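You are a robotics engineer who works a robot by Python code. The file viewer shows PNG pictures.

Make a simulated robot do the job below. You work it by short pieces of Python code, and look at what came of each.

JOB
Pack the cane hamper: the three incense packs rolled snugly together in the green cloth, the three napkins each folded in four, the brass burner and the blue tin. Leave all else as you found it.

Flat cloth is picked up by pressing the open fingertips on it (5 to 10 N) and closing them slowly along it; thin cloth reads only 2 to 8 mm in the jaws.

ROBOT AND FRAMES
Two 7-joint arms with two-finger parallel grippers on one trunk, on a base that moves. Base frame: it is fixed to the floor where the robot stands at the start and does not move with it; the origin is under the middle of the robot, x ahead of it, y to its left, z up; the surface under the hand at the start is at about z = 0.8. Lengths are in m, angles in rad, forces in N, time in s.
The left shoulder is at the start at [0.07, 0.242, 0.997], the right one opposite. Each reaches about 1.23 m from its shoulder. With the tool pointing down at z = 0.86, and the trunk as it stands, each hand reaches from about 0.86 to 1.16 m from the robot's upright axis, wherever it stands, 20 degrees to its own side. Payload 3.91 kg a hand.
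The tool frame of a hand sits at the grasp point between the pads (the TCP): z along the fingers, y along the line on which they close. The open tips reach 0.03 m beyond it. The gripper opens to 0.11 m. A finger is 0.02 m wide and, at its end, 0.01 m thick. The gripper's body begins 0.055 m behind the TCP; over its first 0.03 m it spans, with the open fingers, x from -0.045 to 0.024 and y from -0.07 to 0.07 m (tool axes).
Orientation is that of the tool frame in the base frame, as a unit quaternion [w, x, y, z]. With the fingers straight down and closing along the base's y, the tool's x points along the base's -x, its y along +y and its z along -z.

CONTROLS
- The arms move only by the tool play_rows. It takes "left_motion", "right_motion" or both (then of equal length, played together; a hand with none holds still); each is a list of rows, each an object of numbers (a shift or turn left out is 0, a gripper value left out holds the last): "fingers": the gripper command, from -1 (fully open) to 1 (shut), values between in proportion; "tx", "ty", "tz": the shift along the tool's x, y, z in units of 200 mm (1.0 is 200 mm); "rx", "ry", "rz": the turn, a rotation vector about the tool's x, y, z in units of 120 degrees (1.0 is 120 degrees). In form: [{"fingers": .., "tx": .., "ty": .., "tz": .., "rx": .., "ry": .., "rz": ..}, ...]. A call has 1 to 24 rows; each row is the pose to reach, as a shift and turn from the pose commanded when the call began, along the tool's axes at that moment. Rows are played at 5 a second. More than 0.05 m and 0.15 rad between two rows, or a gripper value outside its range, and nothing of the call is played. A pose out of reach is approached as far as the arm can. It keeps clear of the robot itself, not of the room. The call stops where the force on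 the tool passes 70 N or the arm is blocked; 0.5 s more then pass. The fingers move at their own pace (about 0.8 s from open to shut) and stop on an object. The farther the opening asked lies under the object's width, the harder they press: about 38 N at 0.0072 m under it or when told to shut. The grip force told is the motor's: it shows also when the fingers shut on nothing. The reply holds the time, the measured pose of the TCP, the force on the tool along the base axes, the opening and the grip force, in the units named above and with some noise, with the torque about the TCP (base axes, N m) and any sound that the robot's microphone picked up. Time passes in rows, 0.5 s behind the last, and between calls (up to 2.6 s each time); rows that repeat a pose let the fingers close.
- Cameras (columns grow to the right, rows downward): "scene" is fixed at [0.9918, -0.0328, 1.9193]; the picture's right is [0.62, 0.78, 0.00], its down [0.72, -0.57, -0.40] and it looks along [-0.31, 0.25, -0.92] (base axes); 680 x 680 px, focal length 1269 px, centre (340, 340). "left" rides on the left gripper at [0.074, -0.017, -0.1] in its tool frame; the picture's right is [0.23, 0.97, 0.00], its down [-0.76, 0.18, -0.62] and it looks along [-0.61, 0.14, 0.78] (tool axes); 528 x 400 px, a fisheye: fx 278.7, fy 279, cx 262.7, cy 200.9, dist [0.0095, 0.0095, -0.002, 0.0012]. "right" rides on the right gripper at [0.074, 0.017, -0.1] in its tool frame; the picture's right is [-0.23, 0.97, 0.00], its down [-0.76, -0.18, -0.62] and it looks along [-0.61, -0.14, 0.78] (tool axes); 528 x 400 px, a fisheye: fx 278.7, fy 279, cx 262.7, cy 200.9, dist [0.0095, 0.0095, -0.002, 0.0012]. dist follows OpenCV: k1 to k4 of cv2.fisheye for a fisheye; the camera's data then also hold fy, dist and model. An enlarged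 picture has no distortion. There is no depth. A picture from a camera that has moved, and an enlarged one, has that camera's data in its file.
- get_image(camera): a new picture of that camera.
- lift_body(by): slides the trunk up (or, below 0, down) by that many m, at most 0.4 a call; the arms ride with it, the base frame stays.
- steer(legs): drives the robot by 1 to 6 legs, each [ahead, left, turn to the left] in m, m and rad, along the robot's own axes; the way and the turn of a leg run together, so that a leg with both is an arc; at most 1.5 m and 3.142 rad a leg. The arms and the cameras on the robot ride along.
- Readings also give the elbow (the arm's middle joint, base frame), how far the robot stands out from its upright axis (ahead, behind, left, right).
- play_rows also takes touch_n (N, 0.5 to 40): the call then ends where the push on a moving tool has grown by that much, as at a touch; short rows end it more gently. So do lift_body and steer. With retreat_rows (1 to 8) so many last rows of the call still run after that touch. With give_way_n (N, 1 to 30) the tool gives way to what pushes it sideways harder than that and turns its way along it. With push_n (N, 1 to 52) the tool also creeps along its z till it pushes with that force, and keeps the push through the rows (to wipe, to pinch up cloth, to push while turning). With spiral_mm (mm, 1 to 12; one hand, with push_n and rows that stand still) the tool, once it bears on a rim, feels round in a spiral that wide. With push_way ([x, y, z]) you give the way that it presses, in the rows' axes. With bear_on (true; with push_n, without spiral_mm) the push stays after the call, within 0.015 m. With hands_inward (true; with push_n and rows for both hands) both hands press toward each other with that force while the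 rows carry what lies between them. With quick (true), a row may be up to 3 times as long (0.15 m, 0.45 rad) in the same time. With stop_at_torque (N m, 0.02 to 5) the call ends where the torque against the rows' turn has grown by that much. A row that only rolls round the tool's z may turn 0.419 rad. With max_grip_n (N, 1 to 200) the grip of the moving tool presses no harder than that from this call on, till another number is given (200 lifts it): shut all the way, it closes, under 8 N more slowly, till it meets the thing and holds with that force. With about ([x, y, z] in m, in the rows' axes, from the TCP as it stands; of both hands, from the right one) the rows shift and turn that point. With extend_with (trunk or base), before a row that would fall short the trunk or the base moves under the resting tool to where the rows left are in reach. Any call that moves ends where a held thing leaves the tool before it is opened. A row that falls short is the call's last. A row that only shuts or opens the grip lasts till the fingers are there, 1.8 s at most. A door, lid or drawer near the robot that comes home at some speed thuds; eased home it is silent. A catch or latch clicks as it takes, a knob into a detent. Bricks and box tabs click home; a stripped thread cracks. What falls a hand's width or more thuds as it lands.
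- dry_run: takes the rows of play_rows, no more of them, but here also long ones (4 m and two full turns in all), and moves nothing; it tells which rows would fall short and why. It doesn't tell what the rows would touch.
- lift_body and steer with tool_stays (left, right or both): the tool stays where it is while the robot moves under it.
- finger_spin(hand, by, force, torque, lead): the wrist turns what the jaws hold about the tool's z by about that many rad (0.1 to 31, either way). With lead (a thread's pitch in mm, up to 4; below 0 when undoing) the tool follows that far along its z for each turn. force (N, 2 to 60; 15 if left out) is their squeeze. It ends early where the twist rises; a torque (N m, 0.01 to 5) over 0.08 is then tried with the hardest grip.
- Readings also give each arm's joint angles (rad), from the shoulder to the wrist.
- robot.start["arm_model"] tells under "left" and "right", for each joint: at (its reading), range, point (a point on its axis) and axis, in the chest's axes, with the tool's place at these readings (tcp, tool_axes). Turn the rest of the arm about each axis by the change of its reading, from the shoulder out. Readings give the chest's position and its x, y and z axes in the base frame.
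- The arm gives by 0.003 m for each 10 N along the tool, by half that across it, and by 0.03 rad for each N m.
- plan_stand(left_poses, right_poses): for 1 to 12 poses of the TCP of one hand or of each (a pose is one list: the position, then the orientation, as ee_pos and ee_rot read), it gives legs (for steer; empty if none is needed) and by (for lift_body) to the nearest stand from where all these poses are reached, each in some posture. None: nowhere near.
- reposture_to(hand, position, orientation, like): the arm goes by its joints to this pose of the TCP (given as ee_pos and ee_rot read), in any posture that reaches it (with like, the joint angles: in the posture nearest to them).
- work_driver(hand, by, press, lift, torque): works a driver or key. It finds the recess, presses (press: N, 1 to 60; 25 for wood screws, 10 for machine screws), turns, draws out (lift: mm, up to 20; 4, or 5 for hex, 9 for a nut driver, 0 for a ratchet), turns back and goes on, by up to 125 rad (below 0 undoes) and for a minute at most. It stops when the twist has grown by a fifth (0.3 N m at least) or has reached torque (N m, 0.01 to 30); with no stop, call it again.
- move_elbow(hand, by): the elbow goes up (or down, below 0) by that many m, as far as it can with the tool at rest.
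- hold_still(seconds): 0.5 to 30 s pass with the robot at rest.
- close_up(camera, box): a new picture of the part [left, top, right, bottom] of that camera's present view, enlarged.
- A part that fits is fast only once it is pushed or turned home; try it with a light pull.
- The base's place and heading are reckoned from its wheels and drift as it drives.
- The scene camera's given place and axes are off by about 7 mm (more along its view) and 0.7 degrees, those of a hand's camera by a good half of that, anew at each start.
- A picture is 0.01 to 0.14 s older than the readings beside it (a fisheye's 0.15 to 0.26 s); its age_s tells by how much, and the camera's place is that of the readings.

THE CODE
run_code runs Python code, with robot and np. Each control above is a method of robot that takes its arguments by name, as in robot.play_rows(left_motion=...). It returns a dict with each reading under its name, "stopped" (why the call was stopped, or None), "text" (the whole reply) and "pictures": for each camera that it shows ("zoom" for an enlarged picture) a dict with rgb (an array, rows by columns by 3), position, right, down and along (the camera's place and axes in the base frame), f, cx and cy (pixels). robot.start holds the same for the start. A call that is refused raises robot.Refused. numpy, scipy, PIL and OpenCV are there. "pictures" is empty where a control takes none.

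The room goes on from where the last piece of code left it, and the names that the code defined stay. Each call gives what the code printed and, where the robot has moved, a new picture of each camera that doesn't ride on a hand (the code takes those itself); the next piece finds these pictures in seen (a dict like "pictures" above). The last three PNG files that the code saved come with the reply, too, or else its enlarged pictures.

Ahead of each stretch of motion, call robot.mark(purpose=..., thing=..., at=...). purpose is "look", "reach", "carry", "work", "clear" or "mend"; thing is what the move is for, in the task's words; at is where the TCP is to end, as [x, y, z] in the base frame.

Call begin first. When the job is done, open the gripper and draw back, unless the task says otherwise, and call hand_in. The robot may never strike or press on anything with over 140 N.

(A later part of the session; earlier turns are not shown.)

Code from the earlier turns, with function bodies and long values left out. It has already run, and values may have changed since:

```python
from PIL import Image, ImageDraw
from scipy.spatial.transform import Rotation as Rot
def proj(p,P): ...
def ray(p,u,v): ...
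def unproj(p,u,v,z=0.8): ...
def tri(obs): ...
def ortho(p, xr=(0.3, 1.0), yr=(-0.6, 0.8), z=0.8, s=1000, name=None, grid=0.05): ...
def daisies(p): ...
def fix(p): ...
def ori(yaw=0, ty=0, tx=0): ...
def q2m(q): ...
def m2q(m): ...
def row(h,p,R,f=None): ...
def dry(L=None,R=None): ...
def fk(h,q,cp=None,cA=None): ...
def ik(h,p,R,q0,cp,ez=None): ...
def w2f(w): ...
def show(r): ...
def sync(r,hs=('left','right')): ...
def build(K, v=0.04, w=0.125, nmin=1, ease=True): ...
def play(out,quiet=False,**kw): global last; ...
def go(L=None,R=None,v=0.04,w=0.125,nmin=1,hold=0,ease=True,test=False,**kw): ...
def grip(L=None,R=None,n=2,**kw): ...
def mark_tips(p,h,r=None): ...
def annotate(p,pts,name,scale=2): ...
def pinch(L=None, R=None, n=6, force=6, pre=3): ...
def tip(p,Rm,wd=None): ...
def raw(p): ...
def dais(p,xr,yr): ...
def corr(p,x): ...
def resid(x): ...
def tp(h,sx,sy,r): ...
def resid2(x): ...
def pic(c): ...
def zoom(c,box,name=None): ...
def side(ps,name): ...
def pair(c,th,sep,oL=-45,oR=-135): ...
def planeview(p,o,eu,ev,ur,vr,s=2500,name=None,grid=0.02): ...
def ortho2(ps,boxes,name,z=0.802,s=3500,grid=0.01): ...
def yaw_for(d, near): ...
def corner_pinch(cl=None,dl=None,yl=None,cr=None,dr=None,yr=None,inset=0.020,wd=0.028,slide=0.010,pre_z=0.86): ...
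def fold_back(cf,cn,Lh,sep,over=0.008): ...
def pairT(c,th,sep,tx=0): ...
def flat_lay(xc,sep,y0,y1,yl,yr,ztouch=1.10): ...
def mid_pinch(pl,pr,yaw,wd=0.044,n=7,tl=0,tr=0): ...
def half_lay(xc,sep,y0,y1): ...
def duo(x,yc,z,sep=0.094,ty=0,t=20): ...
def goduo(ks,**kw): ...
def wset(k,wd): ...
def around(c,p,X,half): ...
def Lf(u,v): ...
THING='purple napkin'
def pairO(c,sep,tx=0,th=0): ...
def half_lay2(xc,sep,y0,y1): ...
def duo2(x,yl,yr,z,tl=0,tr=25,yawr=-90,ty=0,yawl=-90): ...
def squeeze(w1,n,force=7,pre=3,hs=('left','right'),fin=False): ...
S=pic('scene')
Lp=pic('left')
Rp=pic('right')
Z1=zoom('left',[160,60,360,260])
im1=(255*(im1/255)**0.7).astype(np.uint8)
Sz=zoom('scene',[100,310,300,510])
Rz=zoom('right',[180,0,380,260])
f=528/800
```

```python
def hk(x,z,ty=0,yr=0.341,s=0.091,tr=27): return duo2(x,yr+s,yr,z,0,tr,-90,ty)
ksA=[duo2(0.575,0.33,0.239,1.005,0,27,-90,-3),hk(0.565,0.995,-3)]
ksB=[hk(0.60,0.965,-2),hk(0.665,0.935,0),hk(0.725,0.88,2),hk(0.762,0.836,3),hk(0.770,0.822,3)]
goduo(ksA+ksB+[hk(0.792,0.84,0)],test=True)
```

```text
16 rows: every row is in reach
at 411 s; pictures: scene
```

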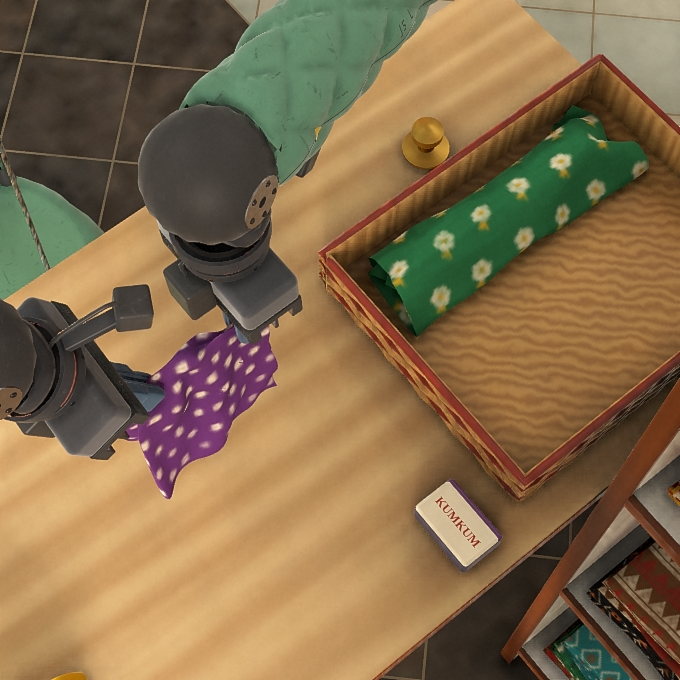

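```python
ksA=[duo2(0.565,0.33,0.239,1.0,0,27,-90,-3),hk(0.548,0.992,-3)]
ksB=[hk(0.552,0.962,-3),hk(0.62,0.95,-2),hk(0.68,0.922,0),hk(0.73,0.872,2),hk(0.762,0.836,3),hk(0.770,0.823,3)]
robot.mark(purpose='carry',thing=THING,at=list(ksB[-1][0][0]))
r=goduo(ksA+ksB,v=[0.035,0.03,0.018,0.02,0.02,0.02,0.016,0.01])
S=pic('scene');Lp=pic('left');Rp=pic('right')
side([Lp,Rp],'b.png')
```

```text
t=418.4 stop=None
 l p=[0.7709 0.4332 0.8506] F=[ 0.3 -1.2 -0.1] w=0.0055 g=4.4 err=[-0.7  1.2 -2.4] a=0.2 q=[ 0.84  0.94 -1.14  1.55  1.18 -1.43 -1.01]
 r p=[0.7723 0.326  0.8459] F=[-0.2  1.7  2.6] w=0.0025 g=36.1 err=[ 0.7 -1.4 -3.8] a=0.1 q=[ 1.16 -0.01 -1.65  1.13 -1.66  0.92 -0.51]
at 418 s; pictures: scene, b.png
```

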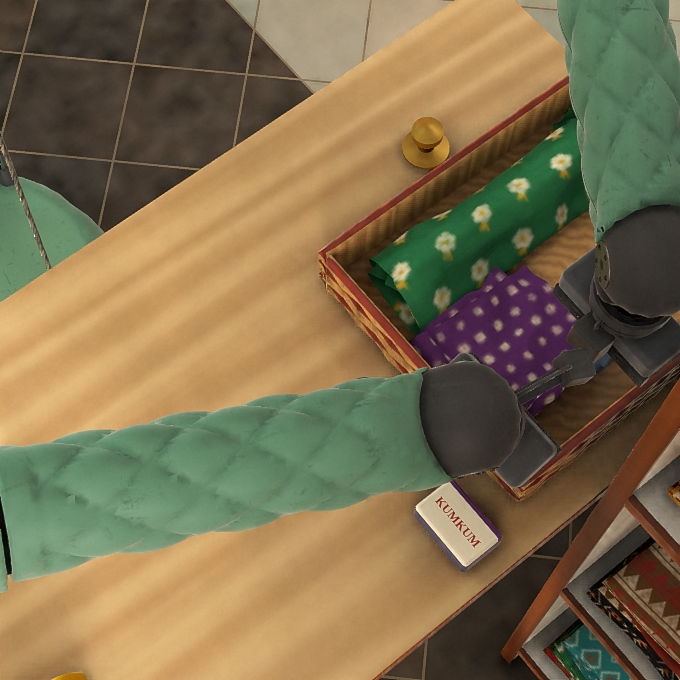

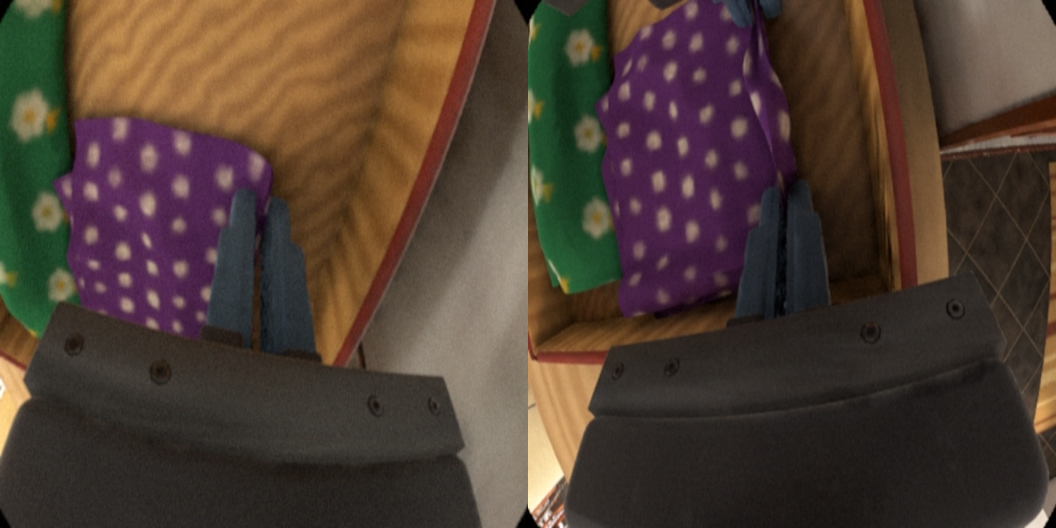

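```python
robot.mark(purpose='clear',thing=THING,at=[0.79,0.432,0.92])
goduo([hk(0.777,0.823,3)],v=0.006,quiet=True)
grip(0.018,0.018,n=2,quiet=True)
r=goduo([hk(0.787,0.834,1),hk(0.797,0.85,-2),hk(0.785,0.90,-4)],v=[0.008,0.012,0.02])
S=pic('scene');Lp=pic('left');Rp=pic('right')
side([Lp,Rp],'b.png')
```

```text
t=427.5 stop=None
 l p=[0.7822 0.433  0.9272] F=[-0.1  0.2 -0.3] w=0.0175 g=0.0 err=[-0.7  1.  -2.7] a=0.3 q=[ 0.88  1.   -1.09  1.66  1.16 -1.42 -0.97]
 r p=[0.7833 0.3262 0.9229] F=[-0.5  0.3 -0.3] w=0.0185 g=0.1 err=[ 0.4 -1.2 -3.8] a=0.3 q=[ 1.25  0.03 -1.67  1.26 -1.78  0.91 -0.3 ]
at 427 s; pictures: scene, b.png
```

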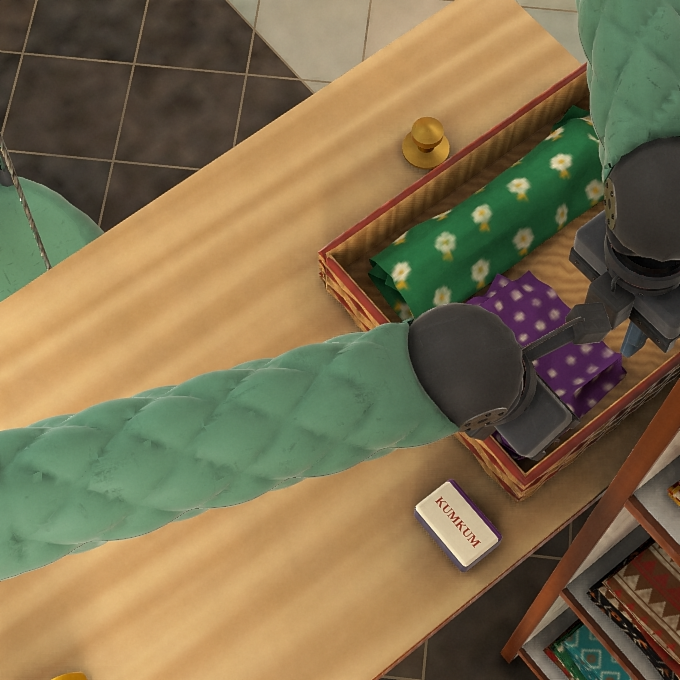

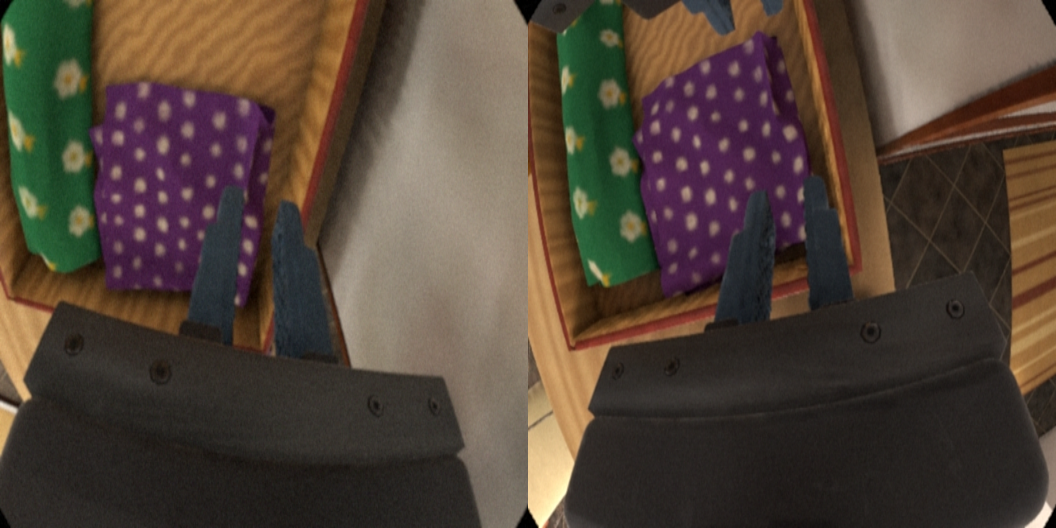

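```python
Z=zoom('left',[70,50,330,310],'a.png')
THING='yellow napkin'
robot.mark(purpose='reach',thing=THING,at=[0.745,-0.115,0.8345])
KL=[([0.73,0.41,1.02],ori(-90,0,-15),0.03),([0.66,0.33,1.07],ori(-90,0,-40),0.03),([0.60,0.28,1.08],ori(-90,0,-55),0.03)]
KR=[([0.76,0.26,1.0],ori(-70,0,22),0.03),([0.75,0.05,1.02],ori(-30,0,8),0.034),([0.745,-0.11,0.97],ori(10),0.036)]
r=go(KL,KR,v=0.045)
S=pic('scene');Lp=pic('left');Rp=pic('right')
side([Lp,Rp],'b.png')
ortho(Rp,(0.62,0.92),(-0.35,-0.03),0.803,2800,'c.png',0.05)
```

```text
t=431.7 stop=None
 l p=[0.5987 0.2794 1.0777] F=[-0.7 -2.1 -1.4] w=0.0305 g=0.0 err=[-1.3 -0.6 -2.3] a=0.4 q=[ 0.57  1.24 -0.8   2.1   2.05 -0.95 -1.11]
 r p=[ 0.7448 -0.111   0.9689] F=[-0.4  0.4  0.1] w=0.0365 g=0.1 err=[-0.2 -1.  -1.1] a=0.6 q=[ 1.5   0.63 -1.88  1.79 -1.72  1.24 -2.13]
at 432 s; pictures: scene, a.png, b.png, c.png
```

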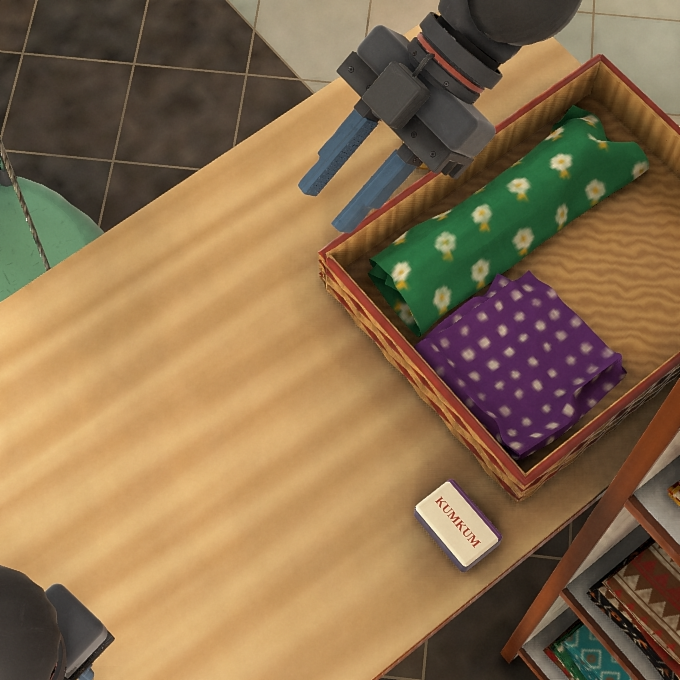

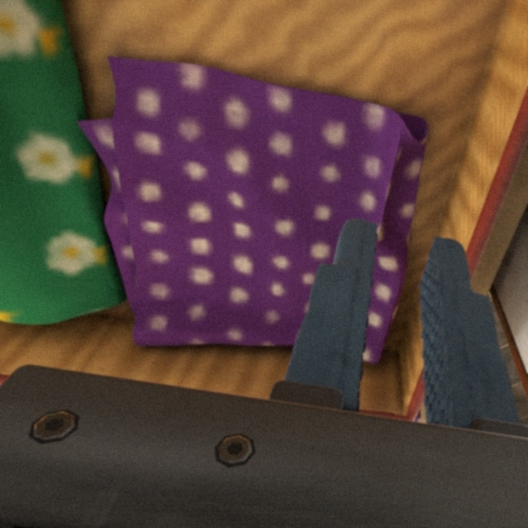

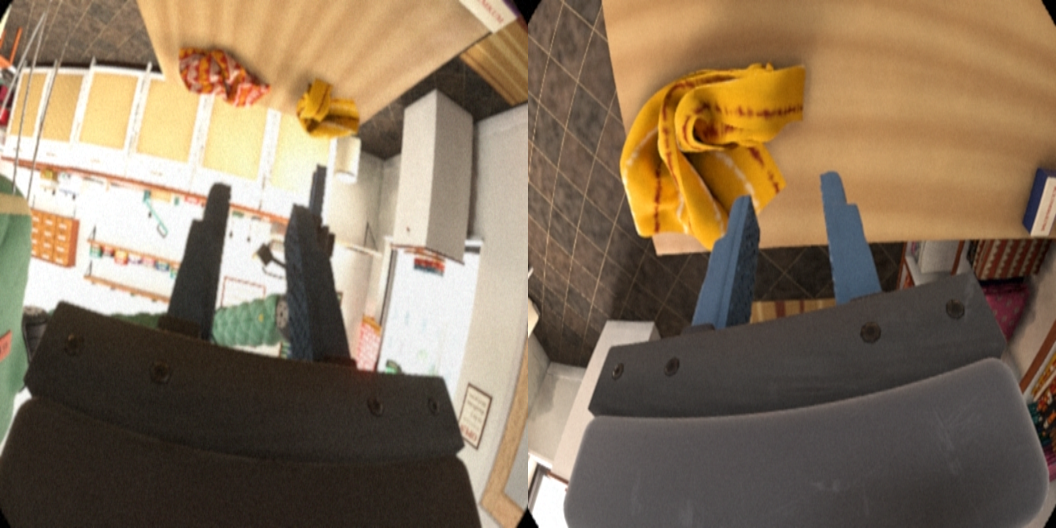

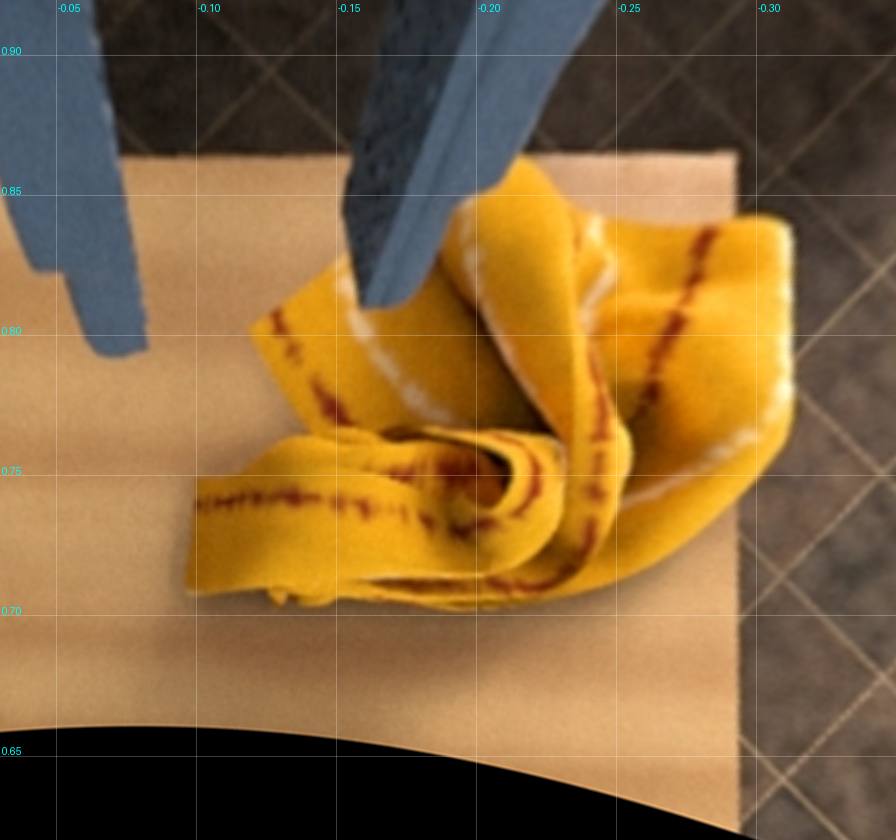

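```python
Z=zoom('right',[80,50,290,260]);Image.fromarray(Z['rgb']).resize((1000,1000)).save('a.png')
Z2=zoom('left',[285,65,375,155]);Image.fromarray(Z2['rgb'][::-1,::-1]).resize((900,900)).save('b.png')
```

```text
at 432 s; pictures: a.png, b.png
```

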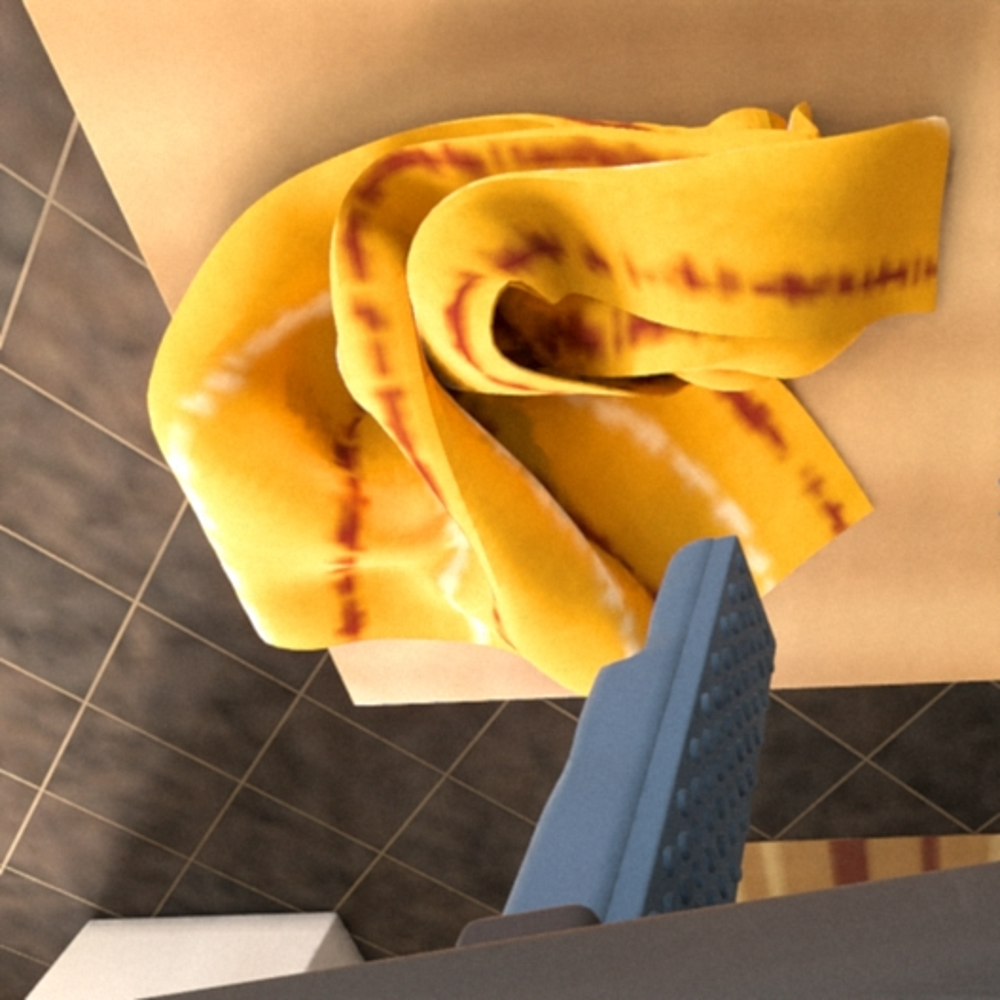

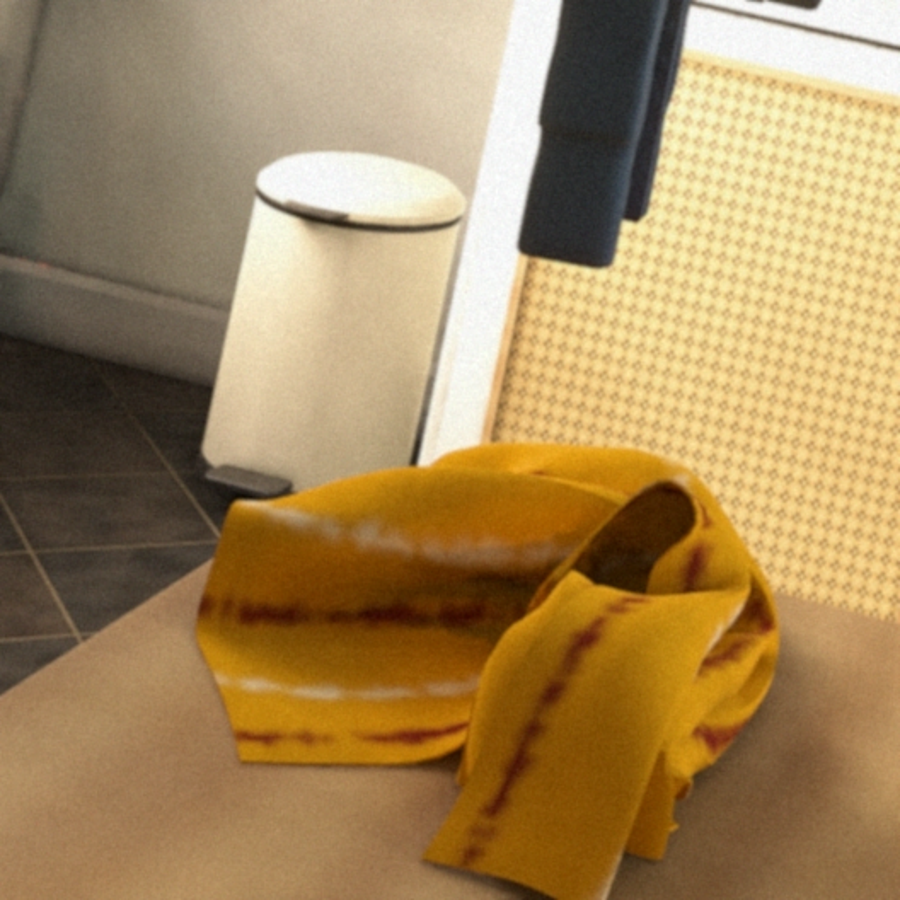

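```python
a=528/1000;b=528/900
def T(r,l): 
    X,e=tri([(Z,r[0]*a,r[1]*a),(Z2,528-l[0]*b,528-l[1]*b)]);return np.round(X,4),np.round(e,4)
print('A',T((874,511),(239,761)),unproj(Z,874*a,511*a,0.803))
print('B',T((935,310),(423,860)),unproj(Z,935*a,310*a,0.803))
print('stripe end B',T((935,270),(467,862)))
print('stripe dark',T((795,288),(516,770)))
print('stripe mid',T((680,272),(590,635)))
print('peak',T((555,300),(573,572)))
print('A stripe',T((745,408),(420,737)))
print('A white',T((760,575),(225,682)))
print('bend',T((865,327),(463,782)))
print('end2',unproj(Z,947*a,120*a,0.803))
```

```text
A (array([ 0.8007, -0.1184,  0.8002]), array([0.0043, 0.0043])) [ 0.8041 -0.1177  0.803 ]
B (array([ 0.7466, -0.0998,  0.7998]), array([0.0041, 0.0041])) [ 0.7499 -0.0993  0.803 ]
stripe end B (array([ 0.7366, -0.0997,  0.802 ]), array([0.004, 0.004]))
stripe dark (array([ 0.739 , -0.1339,  0.8066]), array([0.003, 0.003]))
stripe mid (array([ 0.7311, -0.1559,  0.831 ]), array([0., 0.]))
peak (array([ 0.7408, -0.1839,  0.8324]), array([0.0055, 0.0055]))
A stripe (array([ 0.77  , -0.1513,  0.7996]), array([0.0037, 0.0037]))
A white (array([ 0.8222, -0.1538,  0.7986]), array([0.0032, 0.0032]))
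bend (array([ 0.7469, -0.1174,  0.8094]), array([0.0042, 0.0042]))
end2 [ 0.7086 -0.0957  0.803 ]
at 432 s; pictures: none, as the robot has not moved
```

```python
robot.mark(purpose='reach',thing=THING,at=[0.799,-0.138,0.8345])
r=corner_pinch(cr=(0.803,-0.118),dr=(-0.184,-0.983),yr=0,inset=0.021,wd=0.032,slide=0.006,pre_z=0.875)
Rp=pic('right');Z=zoom('right',[170,110,370,310],'a.png')
```

```text
t=435.9 stop=None
 l p=[0.5987 0.2796 1.0778] F=[-1.3 -2.1 -1.1] w=0.0305 g=0.1 err=[-1.3 -0.4 -2.2] a=0.4 q=[ 0.57  1.24 -0.8   2.1   2.05 -0.95 -1.1 ]
 r p=[ 0.7979 -0.145   0.8311] F=[-0.1  1.7  5.7] w=0.002 g=38.0 err=[-0.1 -0.5 -3.4] a=0.1 q=[ 1.34  0.57 -1.91  1.52 -1.77  1.1  -1.93]
at 436 s; pictures: scene, a.png
```

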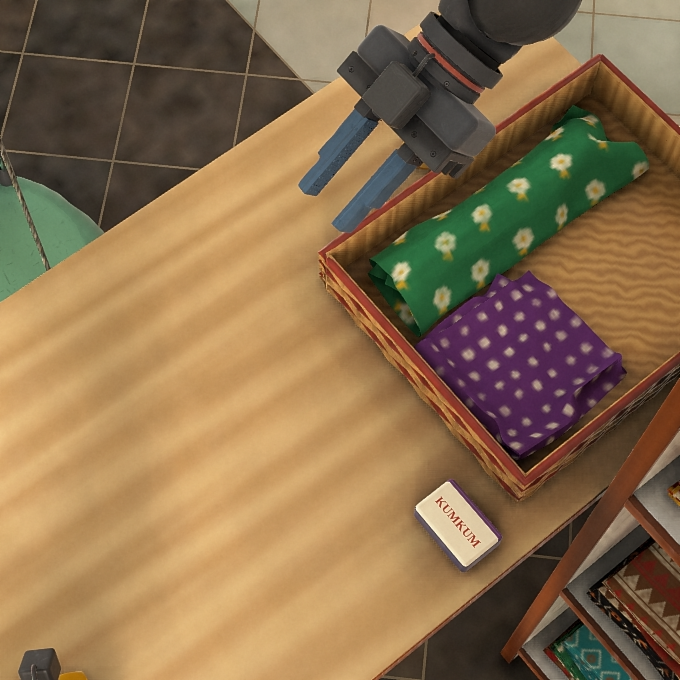

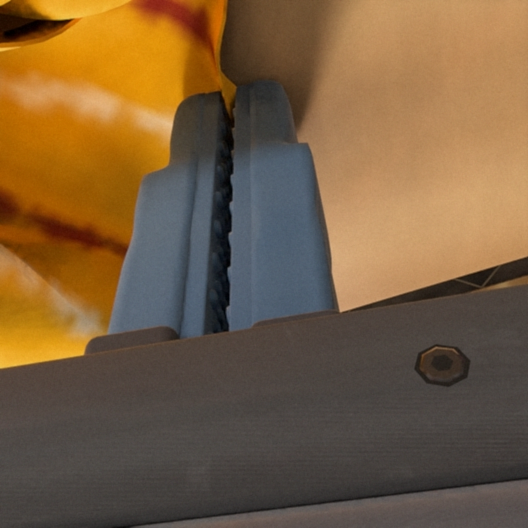

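```python
robot.mark(purpose='work',thing=THING,at=[0.58,0.04,1.27])
r=go(R=[([0.795,-0.135,0.87],ori(-10.6)),([0.765,-0.11,1.03],ori(-10)),([0.70,-0.06,1.21],ori(-10)),([0.58,0.04,1.27],ori(-10))],v=[0.015,0.03,0.035,0.03],hold=1)
S=pic('scene');Lp=pic('left');Rp=pic('right')
Image.fromarray(np.hstack([Lp['rgb'][::-1,::-1],Rp['rgb']])).save('b.png')
```

```text
t=440.9 stop=None
 l p=[0.5987 0.2793 1.0779] F=[-1.  -2.2 -1.3] w=0.0305 g=0.0 err=[-1.3 -0.7 -2.1] a=0.4 q=[ 0.58  1.24 -0.81  2.1   2.05 -0.95 -1.1 ]
 r p=[0.5804 0.0406 1.2666] F=[-0.3  0.2 -0.2] w=0.002 g=37.7 err=[ 0.4  0.6 -3.4] a=0.4 q=[ 1.81  0.48 -1.65  2.11 -1.38  1.5  -1.35]
at 442 s; pictures: scene, b.png
```

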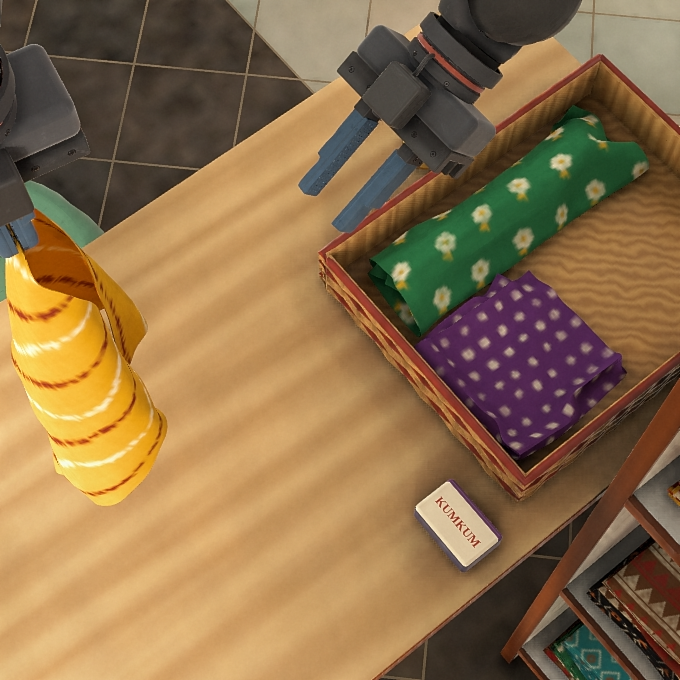

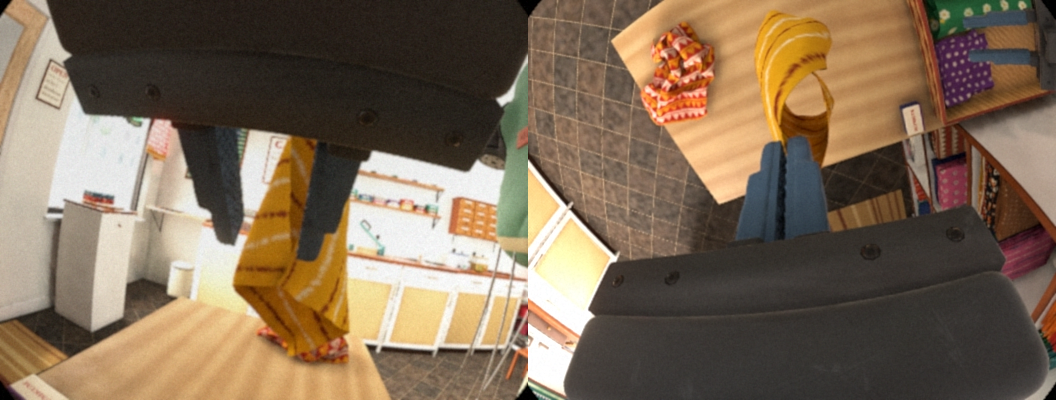

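```python
def bright(p,g=0.7,flip=False,size=800):
    im=p['rgb'][::-1,::-1] if flip else p['rgb']
    return np.array(Image.fromarray((255*(im/255.)**g).astype(np.uint8)).resize((size,size)))
Sb=zoom('scene',[0,240,230,470]);Lb=zoom('left',[150,20,330,200]);Rb=zoom('right',[190,0,350,160])
Image.fromarray(bright(Sb,1)).save('a.png');Image.fromarray(bright(Lb,0.7,True)).save('b.png');Image.fromarray(bright(Rb,0.9)).save('c.png')
```

```text
at 446 s; pictures: a.png, b.png, c.png
```

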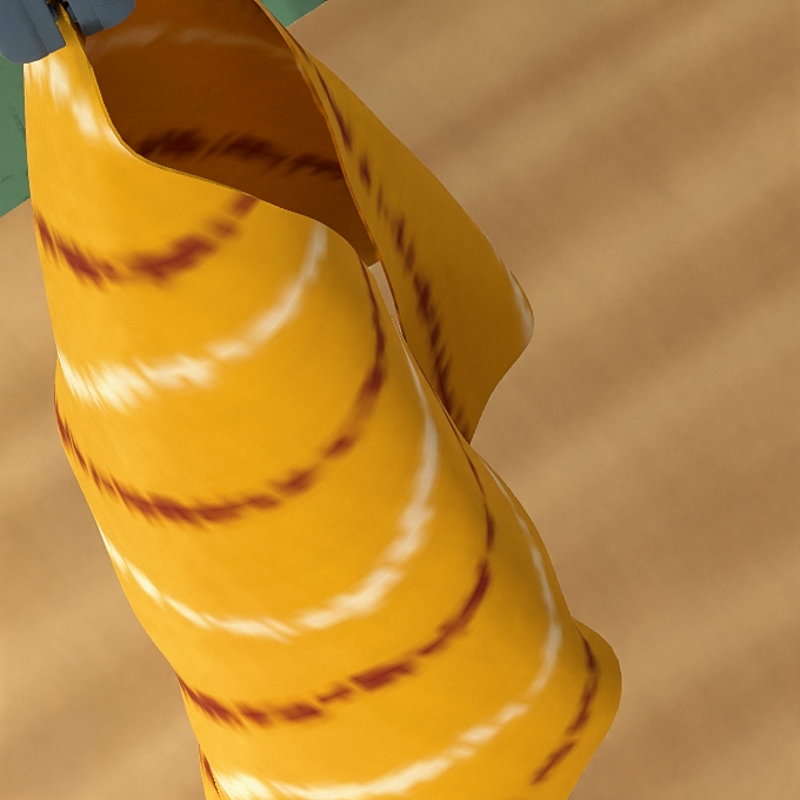

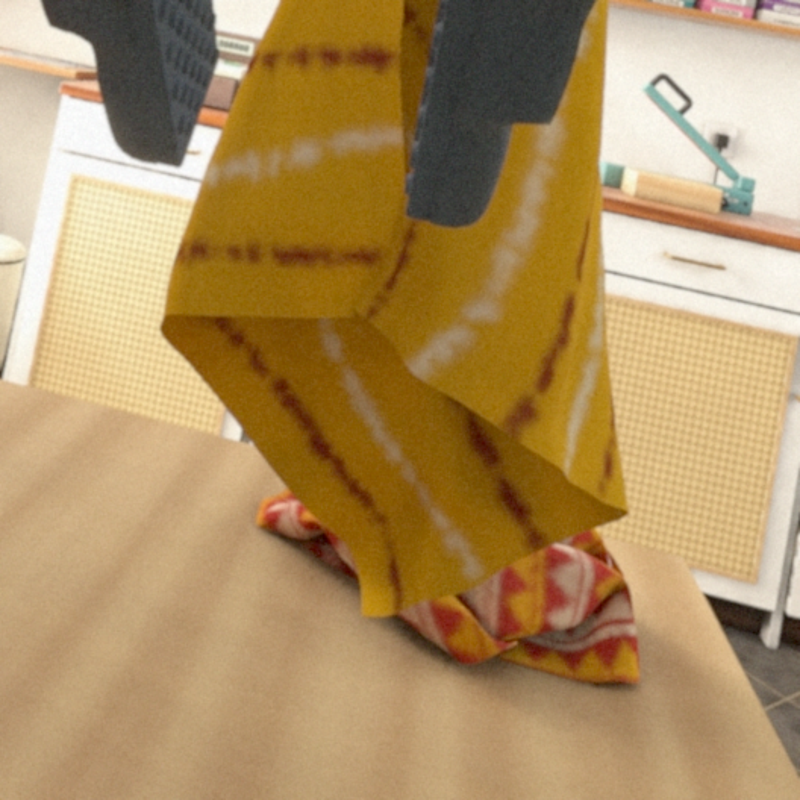

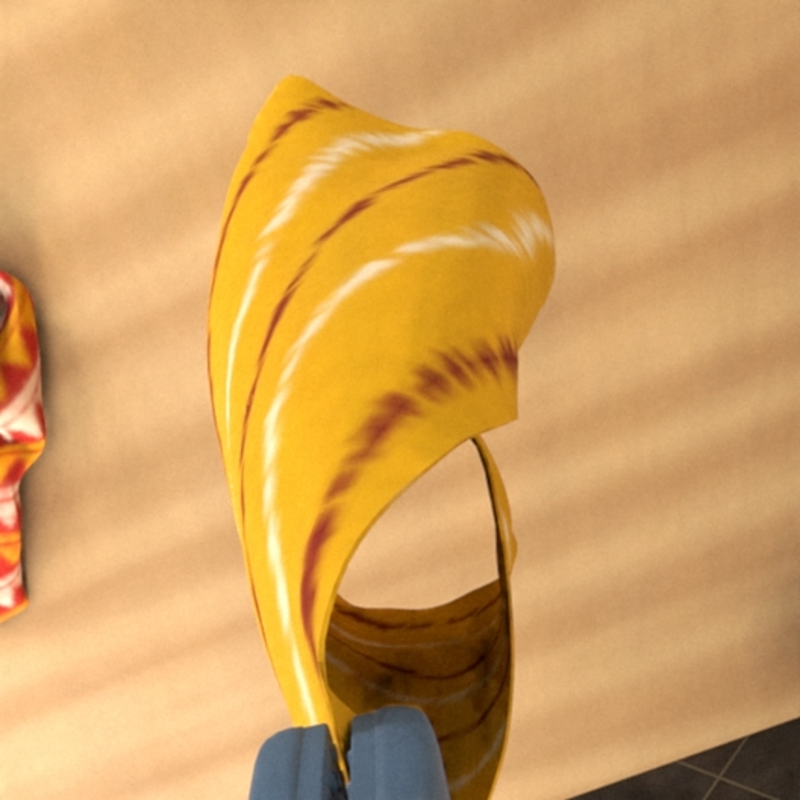

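```python
a=528/800;s=680/800
def RL(r,l):
    X,e=tri([(Rb,r[0]*a,r[1]*a),(Lb,528-l[0]*a,528-l[1]*a)]);return np.round(X,4),np.round(e,4)
def onY(l,y):
    q=(Lb,528-l[0]*a,528-l[1]*a);d=ray(*q);o=Lb['position'];return np.round(o+(y-o[1])/d[1]*d,4)
print('B',RL((518,418),(360,316)))
print('B stripe end',RL((517,350),(371,318)))
print('white end',RL((550,240),(410,371)))
print('red2 end',RL((520,170),(510,430)))
print('lobe -x',RL((290,75),(627,513)))
print('D lobe',RL((517,550),(163,325)))
print('scene white end',tri([(Sb,533*s,325*s),(Lb,528-410*a,528-371*a)]))
print('scene D lobe',tri([(Sb,618*s,690*s),(Lb,528-163*a,528-325*a)]))
# epipolar lines of right-zoom points drawn in the left zoom
im=Image.fromarray(bright(Lb,0.7,True));from PIL import ImageDraw
d=ImageDraw.Draw(im)
for (u,v),c in [((518,418),'red'),((475,440),'blue'),((517,350),'green'),((517,550),'white')]:
    dd=ray(Rb,u*a,v*a);o=Rb['position']
    P=[o+(z-o[2])/dd[2]*dd for z in np.arange(0.94,1.12,0.01)]
    pts=[tuple((528-np.array(proj(Lb,p)))/a) for p in P];d.line(pts,fill=c,width=1)
    for p,q in zip(P[::2],pts[::2]): d.text(q,'%.2f'%p[2],fill=c)
im.save('a.png')
```

```text
B (array([0.5965, 0.0858, 0.9967]), array([0.0074, 0.0074]))
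B stripe end (array([0.5858, 0.0911, 0.9964]), array([0.0001, 0.0001]))
white end (array([0.5678, 0.1091, 0.9886]), array([0.0045, 0.0045]))
red2 end (array([0.5434, 0.1072, 0.9798]), array([0.0011, 0.0011]))
lobe -x (array([0.4955, 0.0523, 0.9459]), array([0.0017, 0.0017]))
D lobe (array([0.6517, 0.0727, 0.9738]), array([0.0001, 0.0001]))
scene white end (array([0.5714, 0.1036, 0.9879]), [0.0006435531022777118, 0.0006435531022775708])
scene D lobe (array([0.6505, 0.0705, 0.9737]), [0.0016373202082566236, 0.0016373202082566659])
at 446 s; pictures: a.png
```

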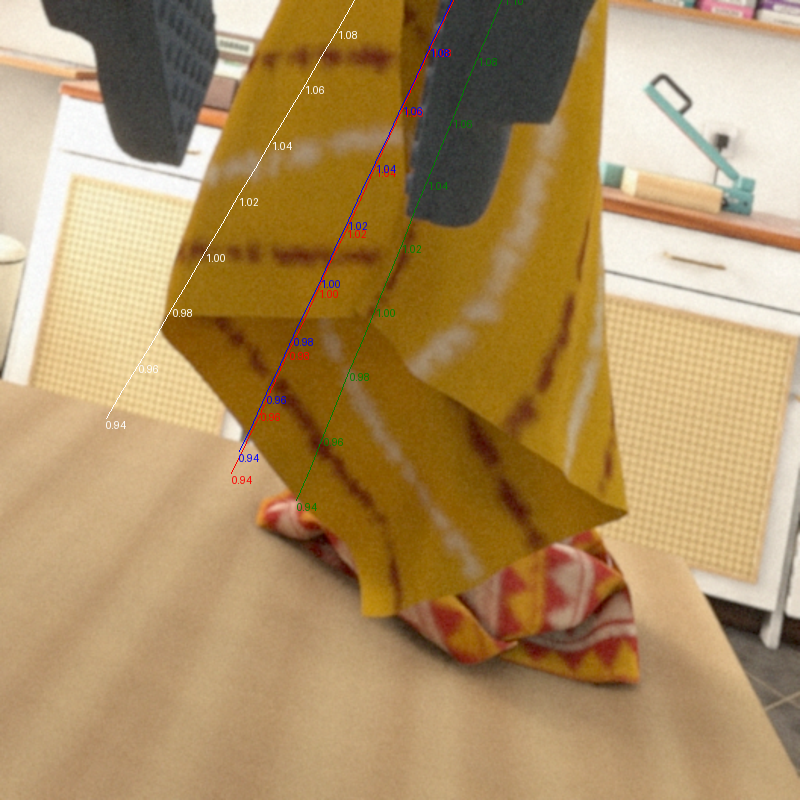

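```python
robot.mark(purpose='reach',thing=THING,at=[0.575,0.09,1.03])
KL=[([0.578,0.215,1.085],ori(-90,0,-55),0.026)];KR=[([0.615,0.055,1.27],ori(75))]
go(KL,KR,test=True)
r=go(KL,KR,w=0.11,hold=2)
S=pic('scene');Lp=pic('left');Rp=pic('right')
Sb=zoom('scene',[0,240,260,500]);Lb=zoom('left',[160,20,360,220]);Rb=zoom('right',[180,0,350,170])
Image.fromarray(bright(Sb,1)).save('a.png');Image.fromarray(bright(Lb,0.7,True)).save('b.png');Image.fromarray(bright(Rb,0.9)).save('c.png')
```

```text
13 rows: every row is in reach
t=450.1 stop=None
 l p=[0.5771 0.2144 1.0826] F=[-0.9 -2.1 -1.2] w=0.0275 g=0.1 err=[-0.9 -0.6 -2.4] a=0.4 q=[ 0.61  1.18 -0.85  2.19  1.9  -0.9  -0.93]
 r p=[0.6154 0.0558 1.2668] F=[-0.6  0.1 -0.2] w=0.0018 g=38.0 err=[ 0.4  0.8 -3.2] a=0.1 q=[ 1.73  0.46 -1.57  2.02 -1.42  1.57 -2.88]
at 452 s; pictures: scene, a.png, b.png, c.png
```

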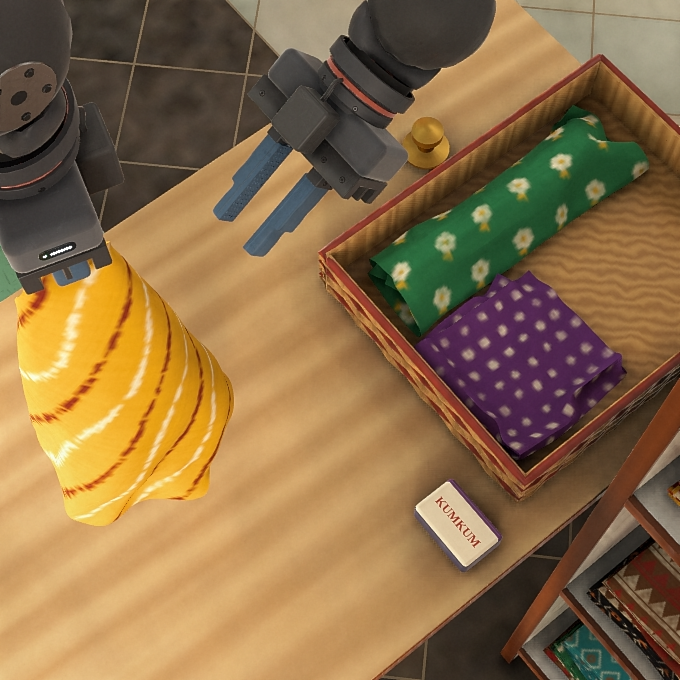

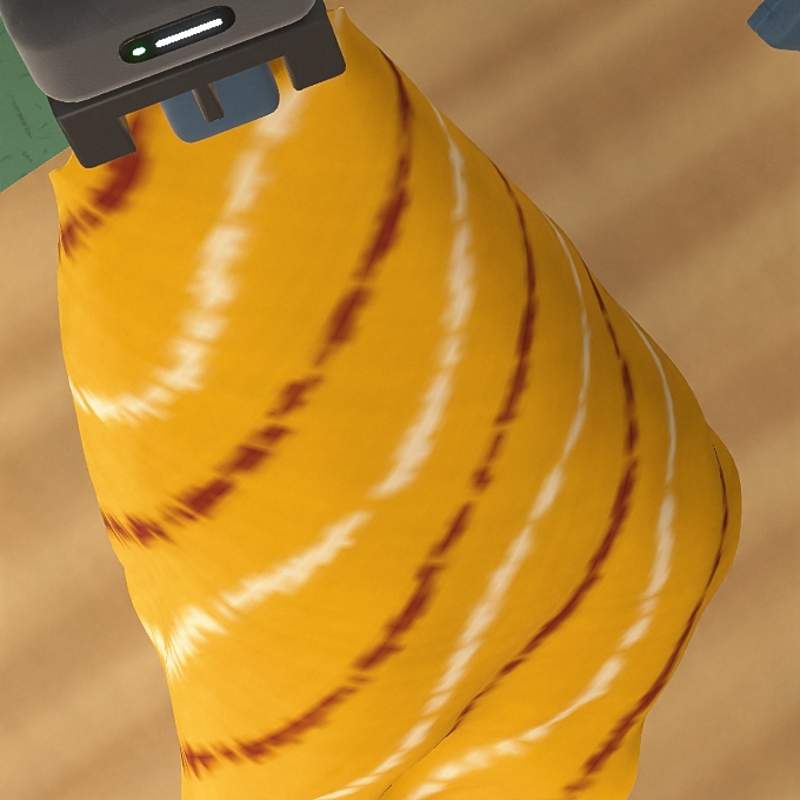

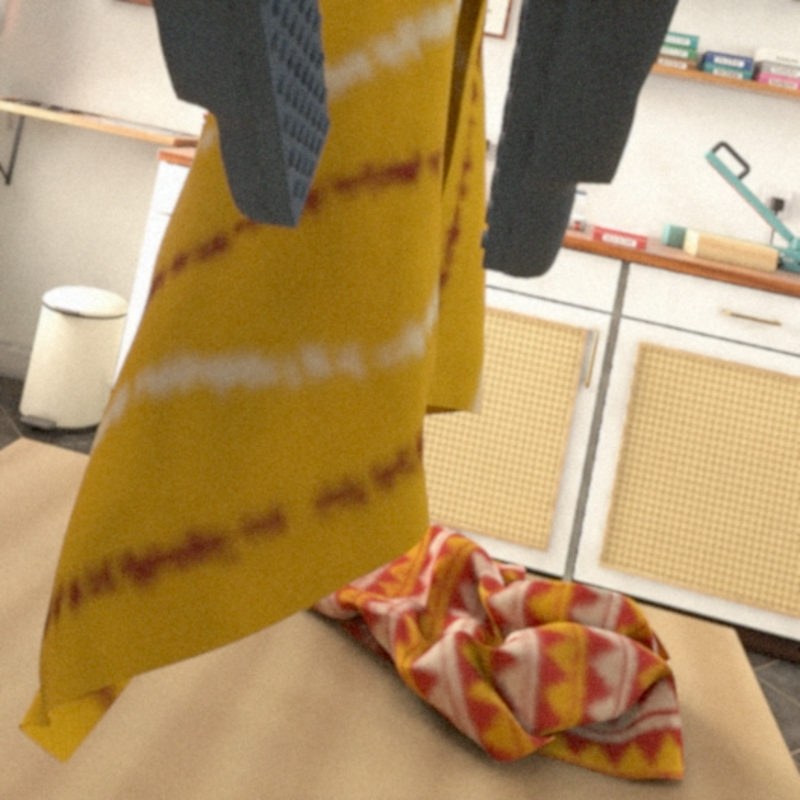

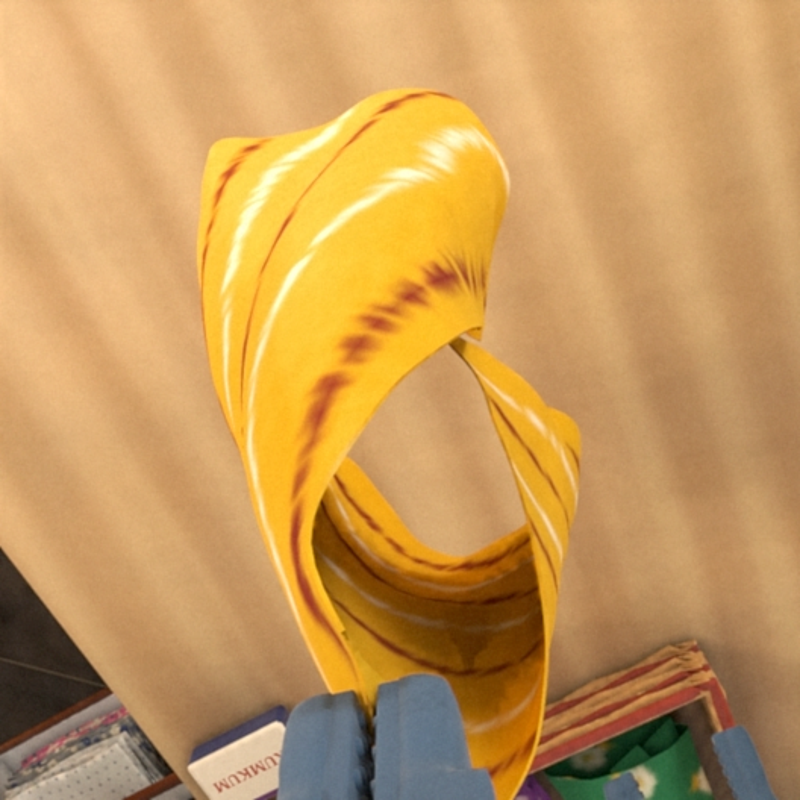

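```python
Lc=zoom('left',[170,110,310,290])
def epi(Pa,pts,Pb,name,zs,flip=True,size=900,sa=528/800,g=0.6):
    im=Image.fromarray(bright(Pb,g,flip,size));d=ImageDraw.Draw(im);n=Pb['rgb'].shape[0]
    for (u,v),c in zip(pts,['red','blue','green','white','cyan','magenta','black']):
        dd=ray(Pa,u*sa,v*sa);o=Pa['position']
        P=[o+(z-o[2])/dd[2]*dd for z in zs]
        q=[np.array(proj(Pb,p)) for p in P];q=[tuple(((n-x) if flip else x)*size/n) for x in q];d.line(q,fill=c,width=1)
        for p,x in zip(P[::2],q[::2]): d.text(x,'%.2f'%p[2],fill=c)
    im.save(name)
epi(Rb,[(340,460),(400,380),(450,343),(482,327),(480,340),(490,400)],Lc,'a.png',np.arange(0.98,1.2,0.01))
def atz(P,u,v,z,sa=528/800): return np.round(unproj(P,u*sa,v*sa,z),4)
for p in [(340,460),(400,380),(450,343),(482,327),(480,340),(490,400)]: print(p,[atz(Rb,*p,z)[:2] for z in (1.0,1.05,1.1,1.15)])
```

```text
(340, 460) [array([0.6408, 0.0684]), array([0.6327, 0.0579]), array([0.6246, 0.0474]), array([0.6165, 0.0369])]
(400, 380) [array([0.611, 0.056]), array([0.6069, 0.0471]), array([0.6028, 0.0383]), array([0.5987, 0.0295])]
(450, 343) [array([0.5917, 0.054 ]), array([0.5902, 0.0454]), array([0.5887, 0.0368]), array([0.5872, 0.0283])]
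(482, 327) [array([0.5806, 0.0547]), array([0.5807, 0.046 ]), array([0.5807, 0.0374]), array([0.5807, 0.0287])]
(480, 340) [array([0.5828, 0.0577]), array([0.5825, 0.0487]), array([0.5822, 0.0396]), array([0.5819, 0.0305])]
(490, 400) [array([0.5872, 0.0754]), array([0.5863, 0.0639]), array([0.5854, 0.0525]), array([0.5846, 0.041 ])]
at 452 s; pictures: a.png
```

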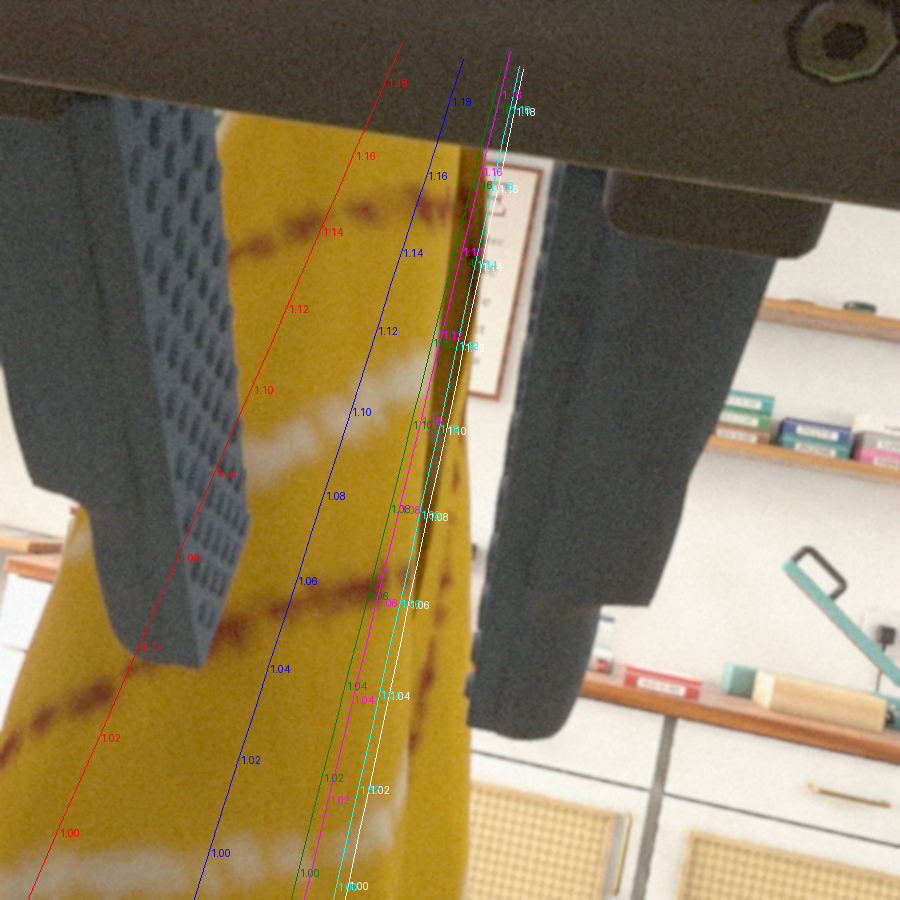

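```python
S0=zoom('scene',[0,240,230,470])   # same calibration as the earlier enlargement
ax1=np.array([0.6154,0.0558,0]);ax0=np.array([0.5804,0.0406,0])
def rot2(P,a,c_from,c_to):
    return Rot.from_euler('z',a,degrees=True).apply(np.array(P)-c_from)+c_to
curveS=np.array([(250,-15),(265,5),(290,45),(310,80),(328,130),(345,180),(362,225),(380,262),(400,330)],float)
def dcurve(q,C):
    best=1e9
    for a_,b_ in zip(C[:-1],C[1:]):
        t=np.clip(np.dot(q-a_,b_-a_)/np.dot(b_-a_,b_-a_),0,1);best=min(best,np.linalg.norm(q-a_-t*(b_-a_)))
    return best
for p in [(315,560),(315,520),(340,460),(370,415),(400,380),(425,360),(450,343),(482,327),(480,340)]:
    zs=np.arange(0.98,1.24,0.002);ds=[]
    for z in zs:
        P=unproj(Rb,p[0]*528/800,p[1]*528/800,z);Q=rot2(P,-85,ax1,ax0)
        ds.append(dcurve(np.array(proj(S0,Q))*800/680,curveS))
    i=int(np.argmin(ds));P=unproj(Rb,p[0]*528/800,p[1]*528/800,zs[i])
    print(p,'z',round(zs[i],3),'err',round(ds[i],1),'rel now',np.round(P-ax1,3)[:2],'rel yaw35',np.round(rot2(P,-40,ax1,np.zeros(3)),3)[:2],'ok range',zs[np.array(ds)<12][[0,-1]] if min(ds)<12 else None)
```

```text
(315, 560) z 1.198 err 219.8 rel now [ 0.005 -0.017] rel yaw35 [-0.007 -0.016] ok range None
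(315, 520) z 1.19 err 215.1 rel now [ 0.003 -0.021] rel yaw35 [-0.011 -0.018] ok range None
(340, 460) z 1.176 err 183.0 rel now [-0.003 -0.024] rel yaw35 [-0.018 -0.017] ok range None
(370, 415) z 1.166 err 147.3 rel now [-0.01  -0.027] rel yaw35 [-0.025 -0.014] ok range None
(400, 380) z 1.16 err 112.5 rel now [-0.017 -0.028] rel yaw35 [-0.031 -0.01 ] ok range None
(425, 360) z 1.036 err 83.4 rel now [-0.016 -0.007] rel yaw35 [-0.017  0.005] ok range None
(450, 343) z 1.03 err 45.4 rel now [-0.025 -0.007] rel yaw35 [-0.023  0.01 ] ok range None
(482, 327) z 1.03 err 0.1 rel now [-0.035 -0.006] rel yaw35 [-0.031  0.018] ok range [1.024 1.052]
(480, 340) z 1.032 err 3.9 rel now [-0.033 -0.004] rel yaw35 [-0.028  0.018] ok range [1.028 1.046]
at 452 s; pictures: 587_zoom.png
```

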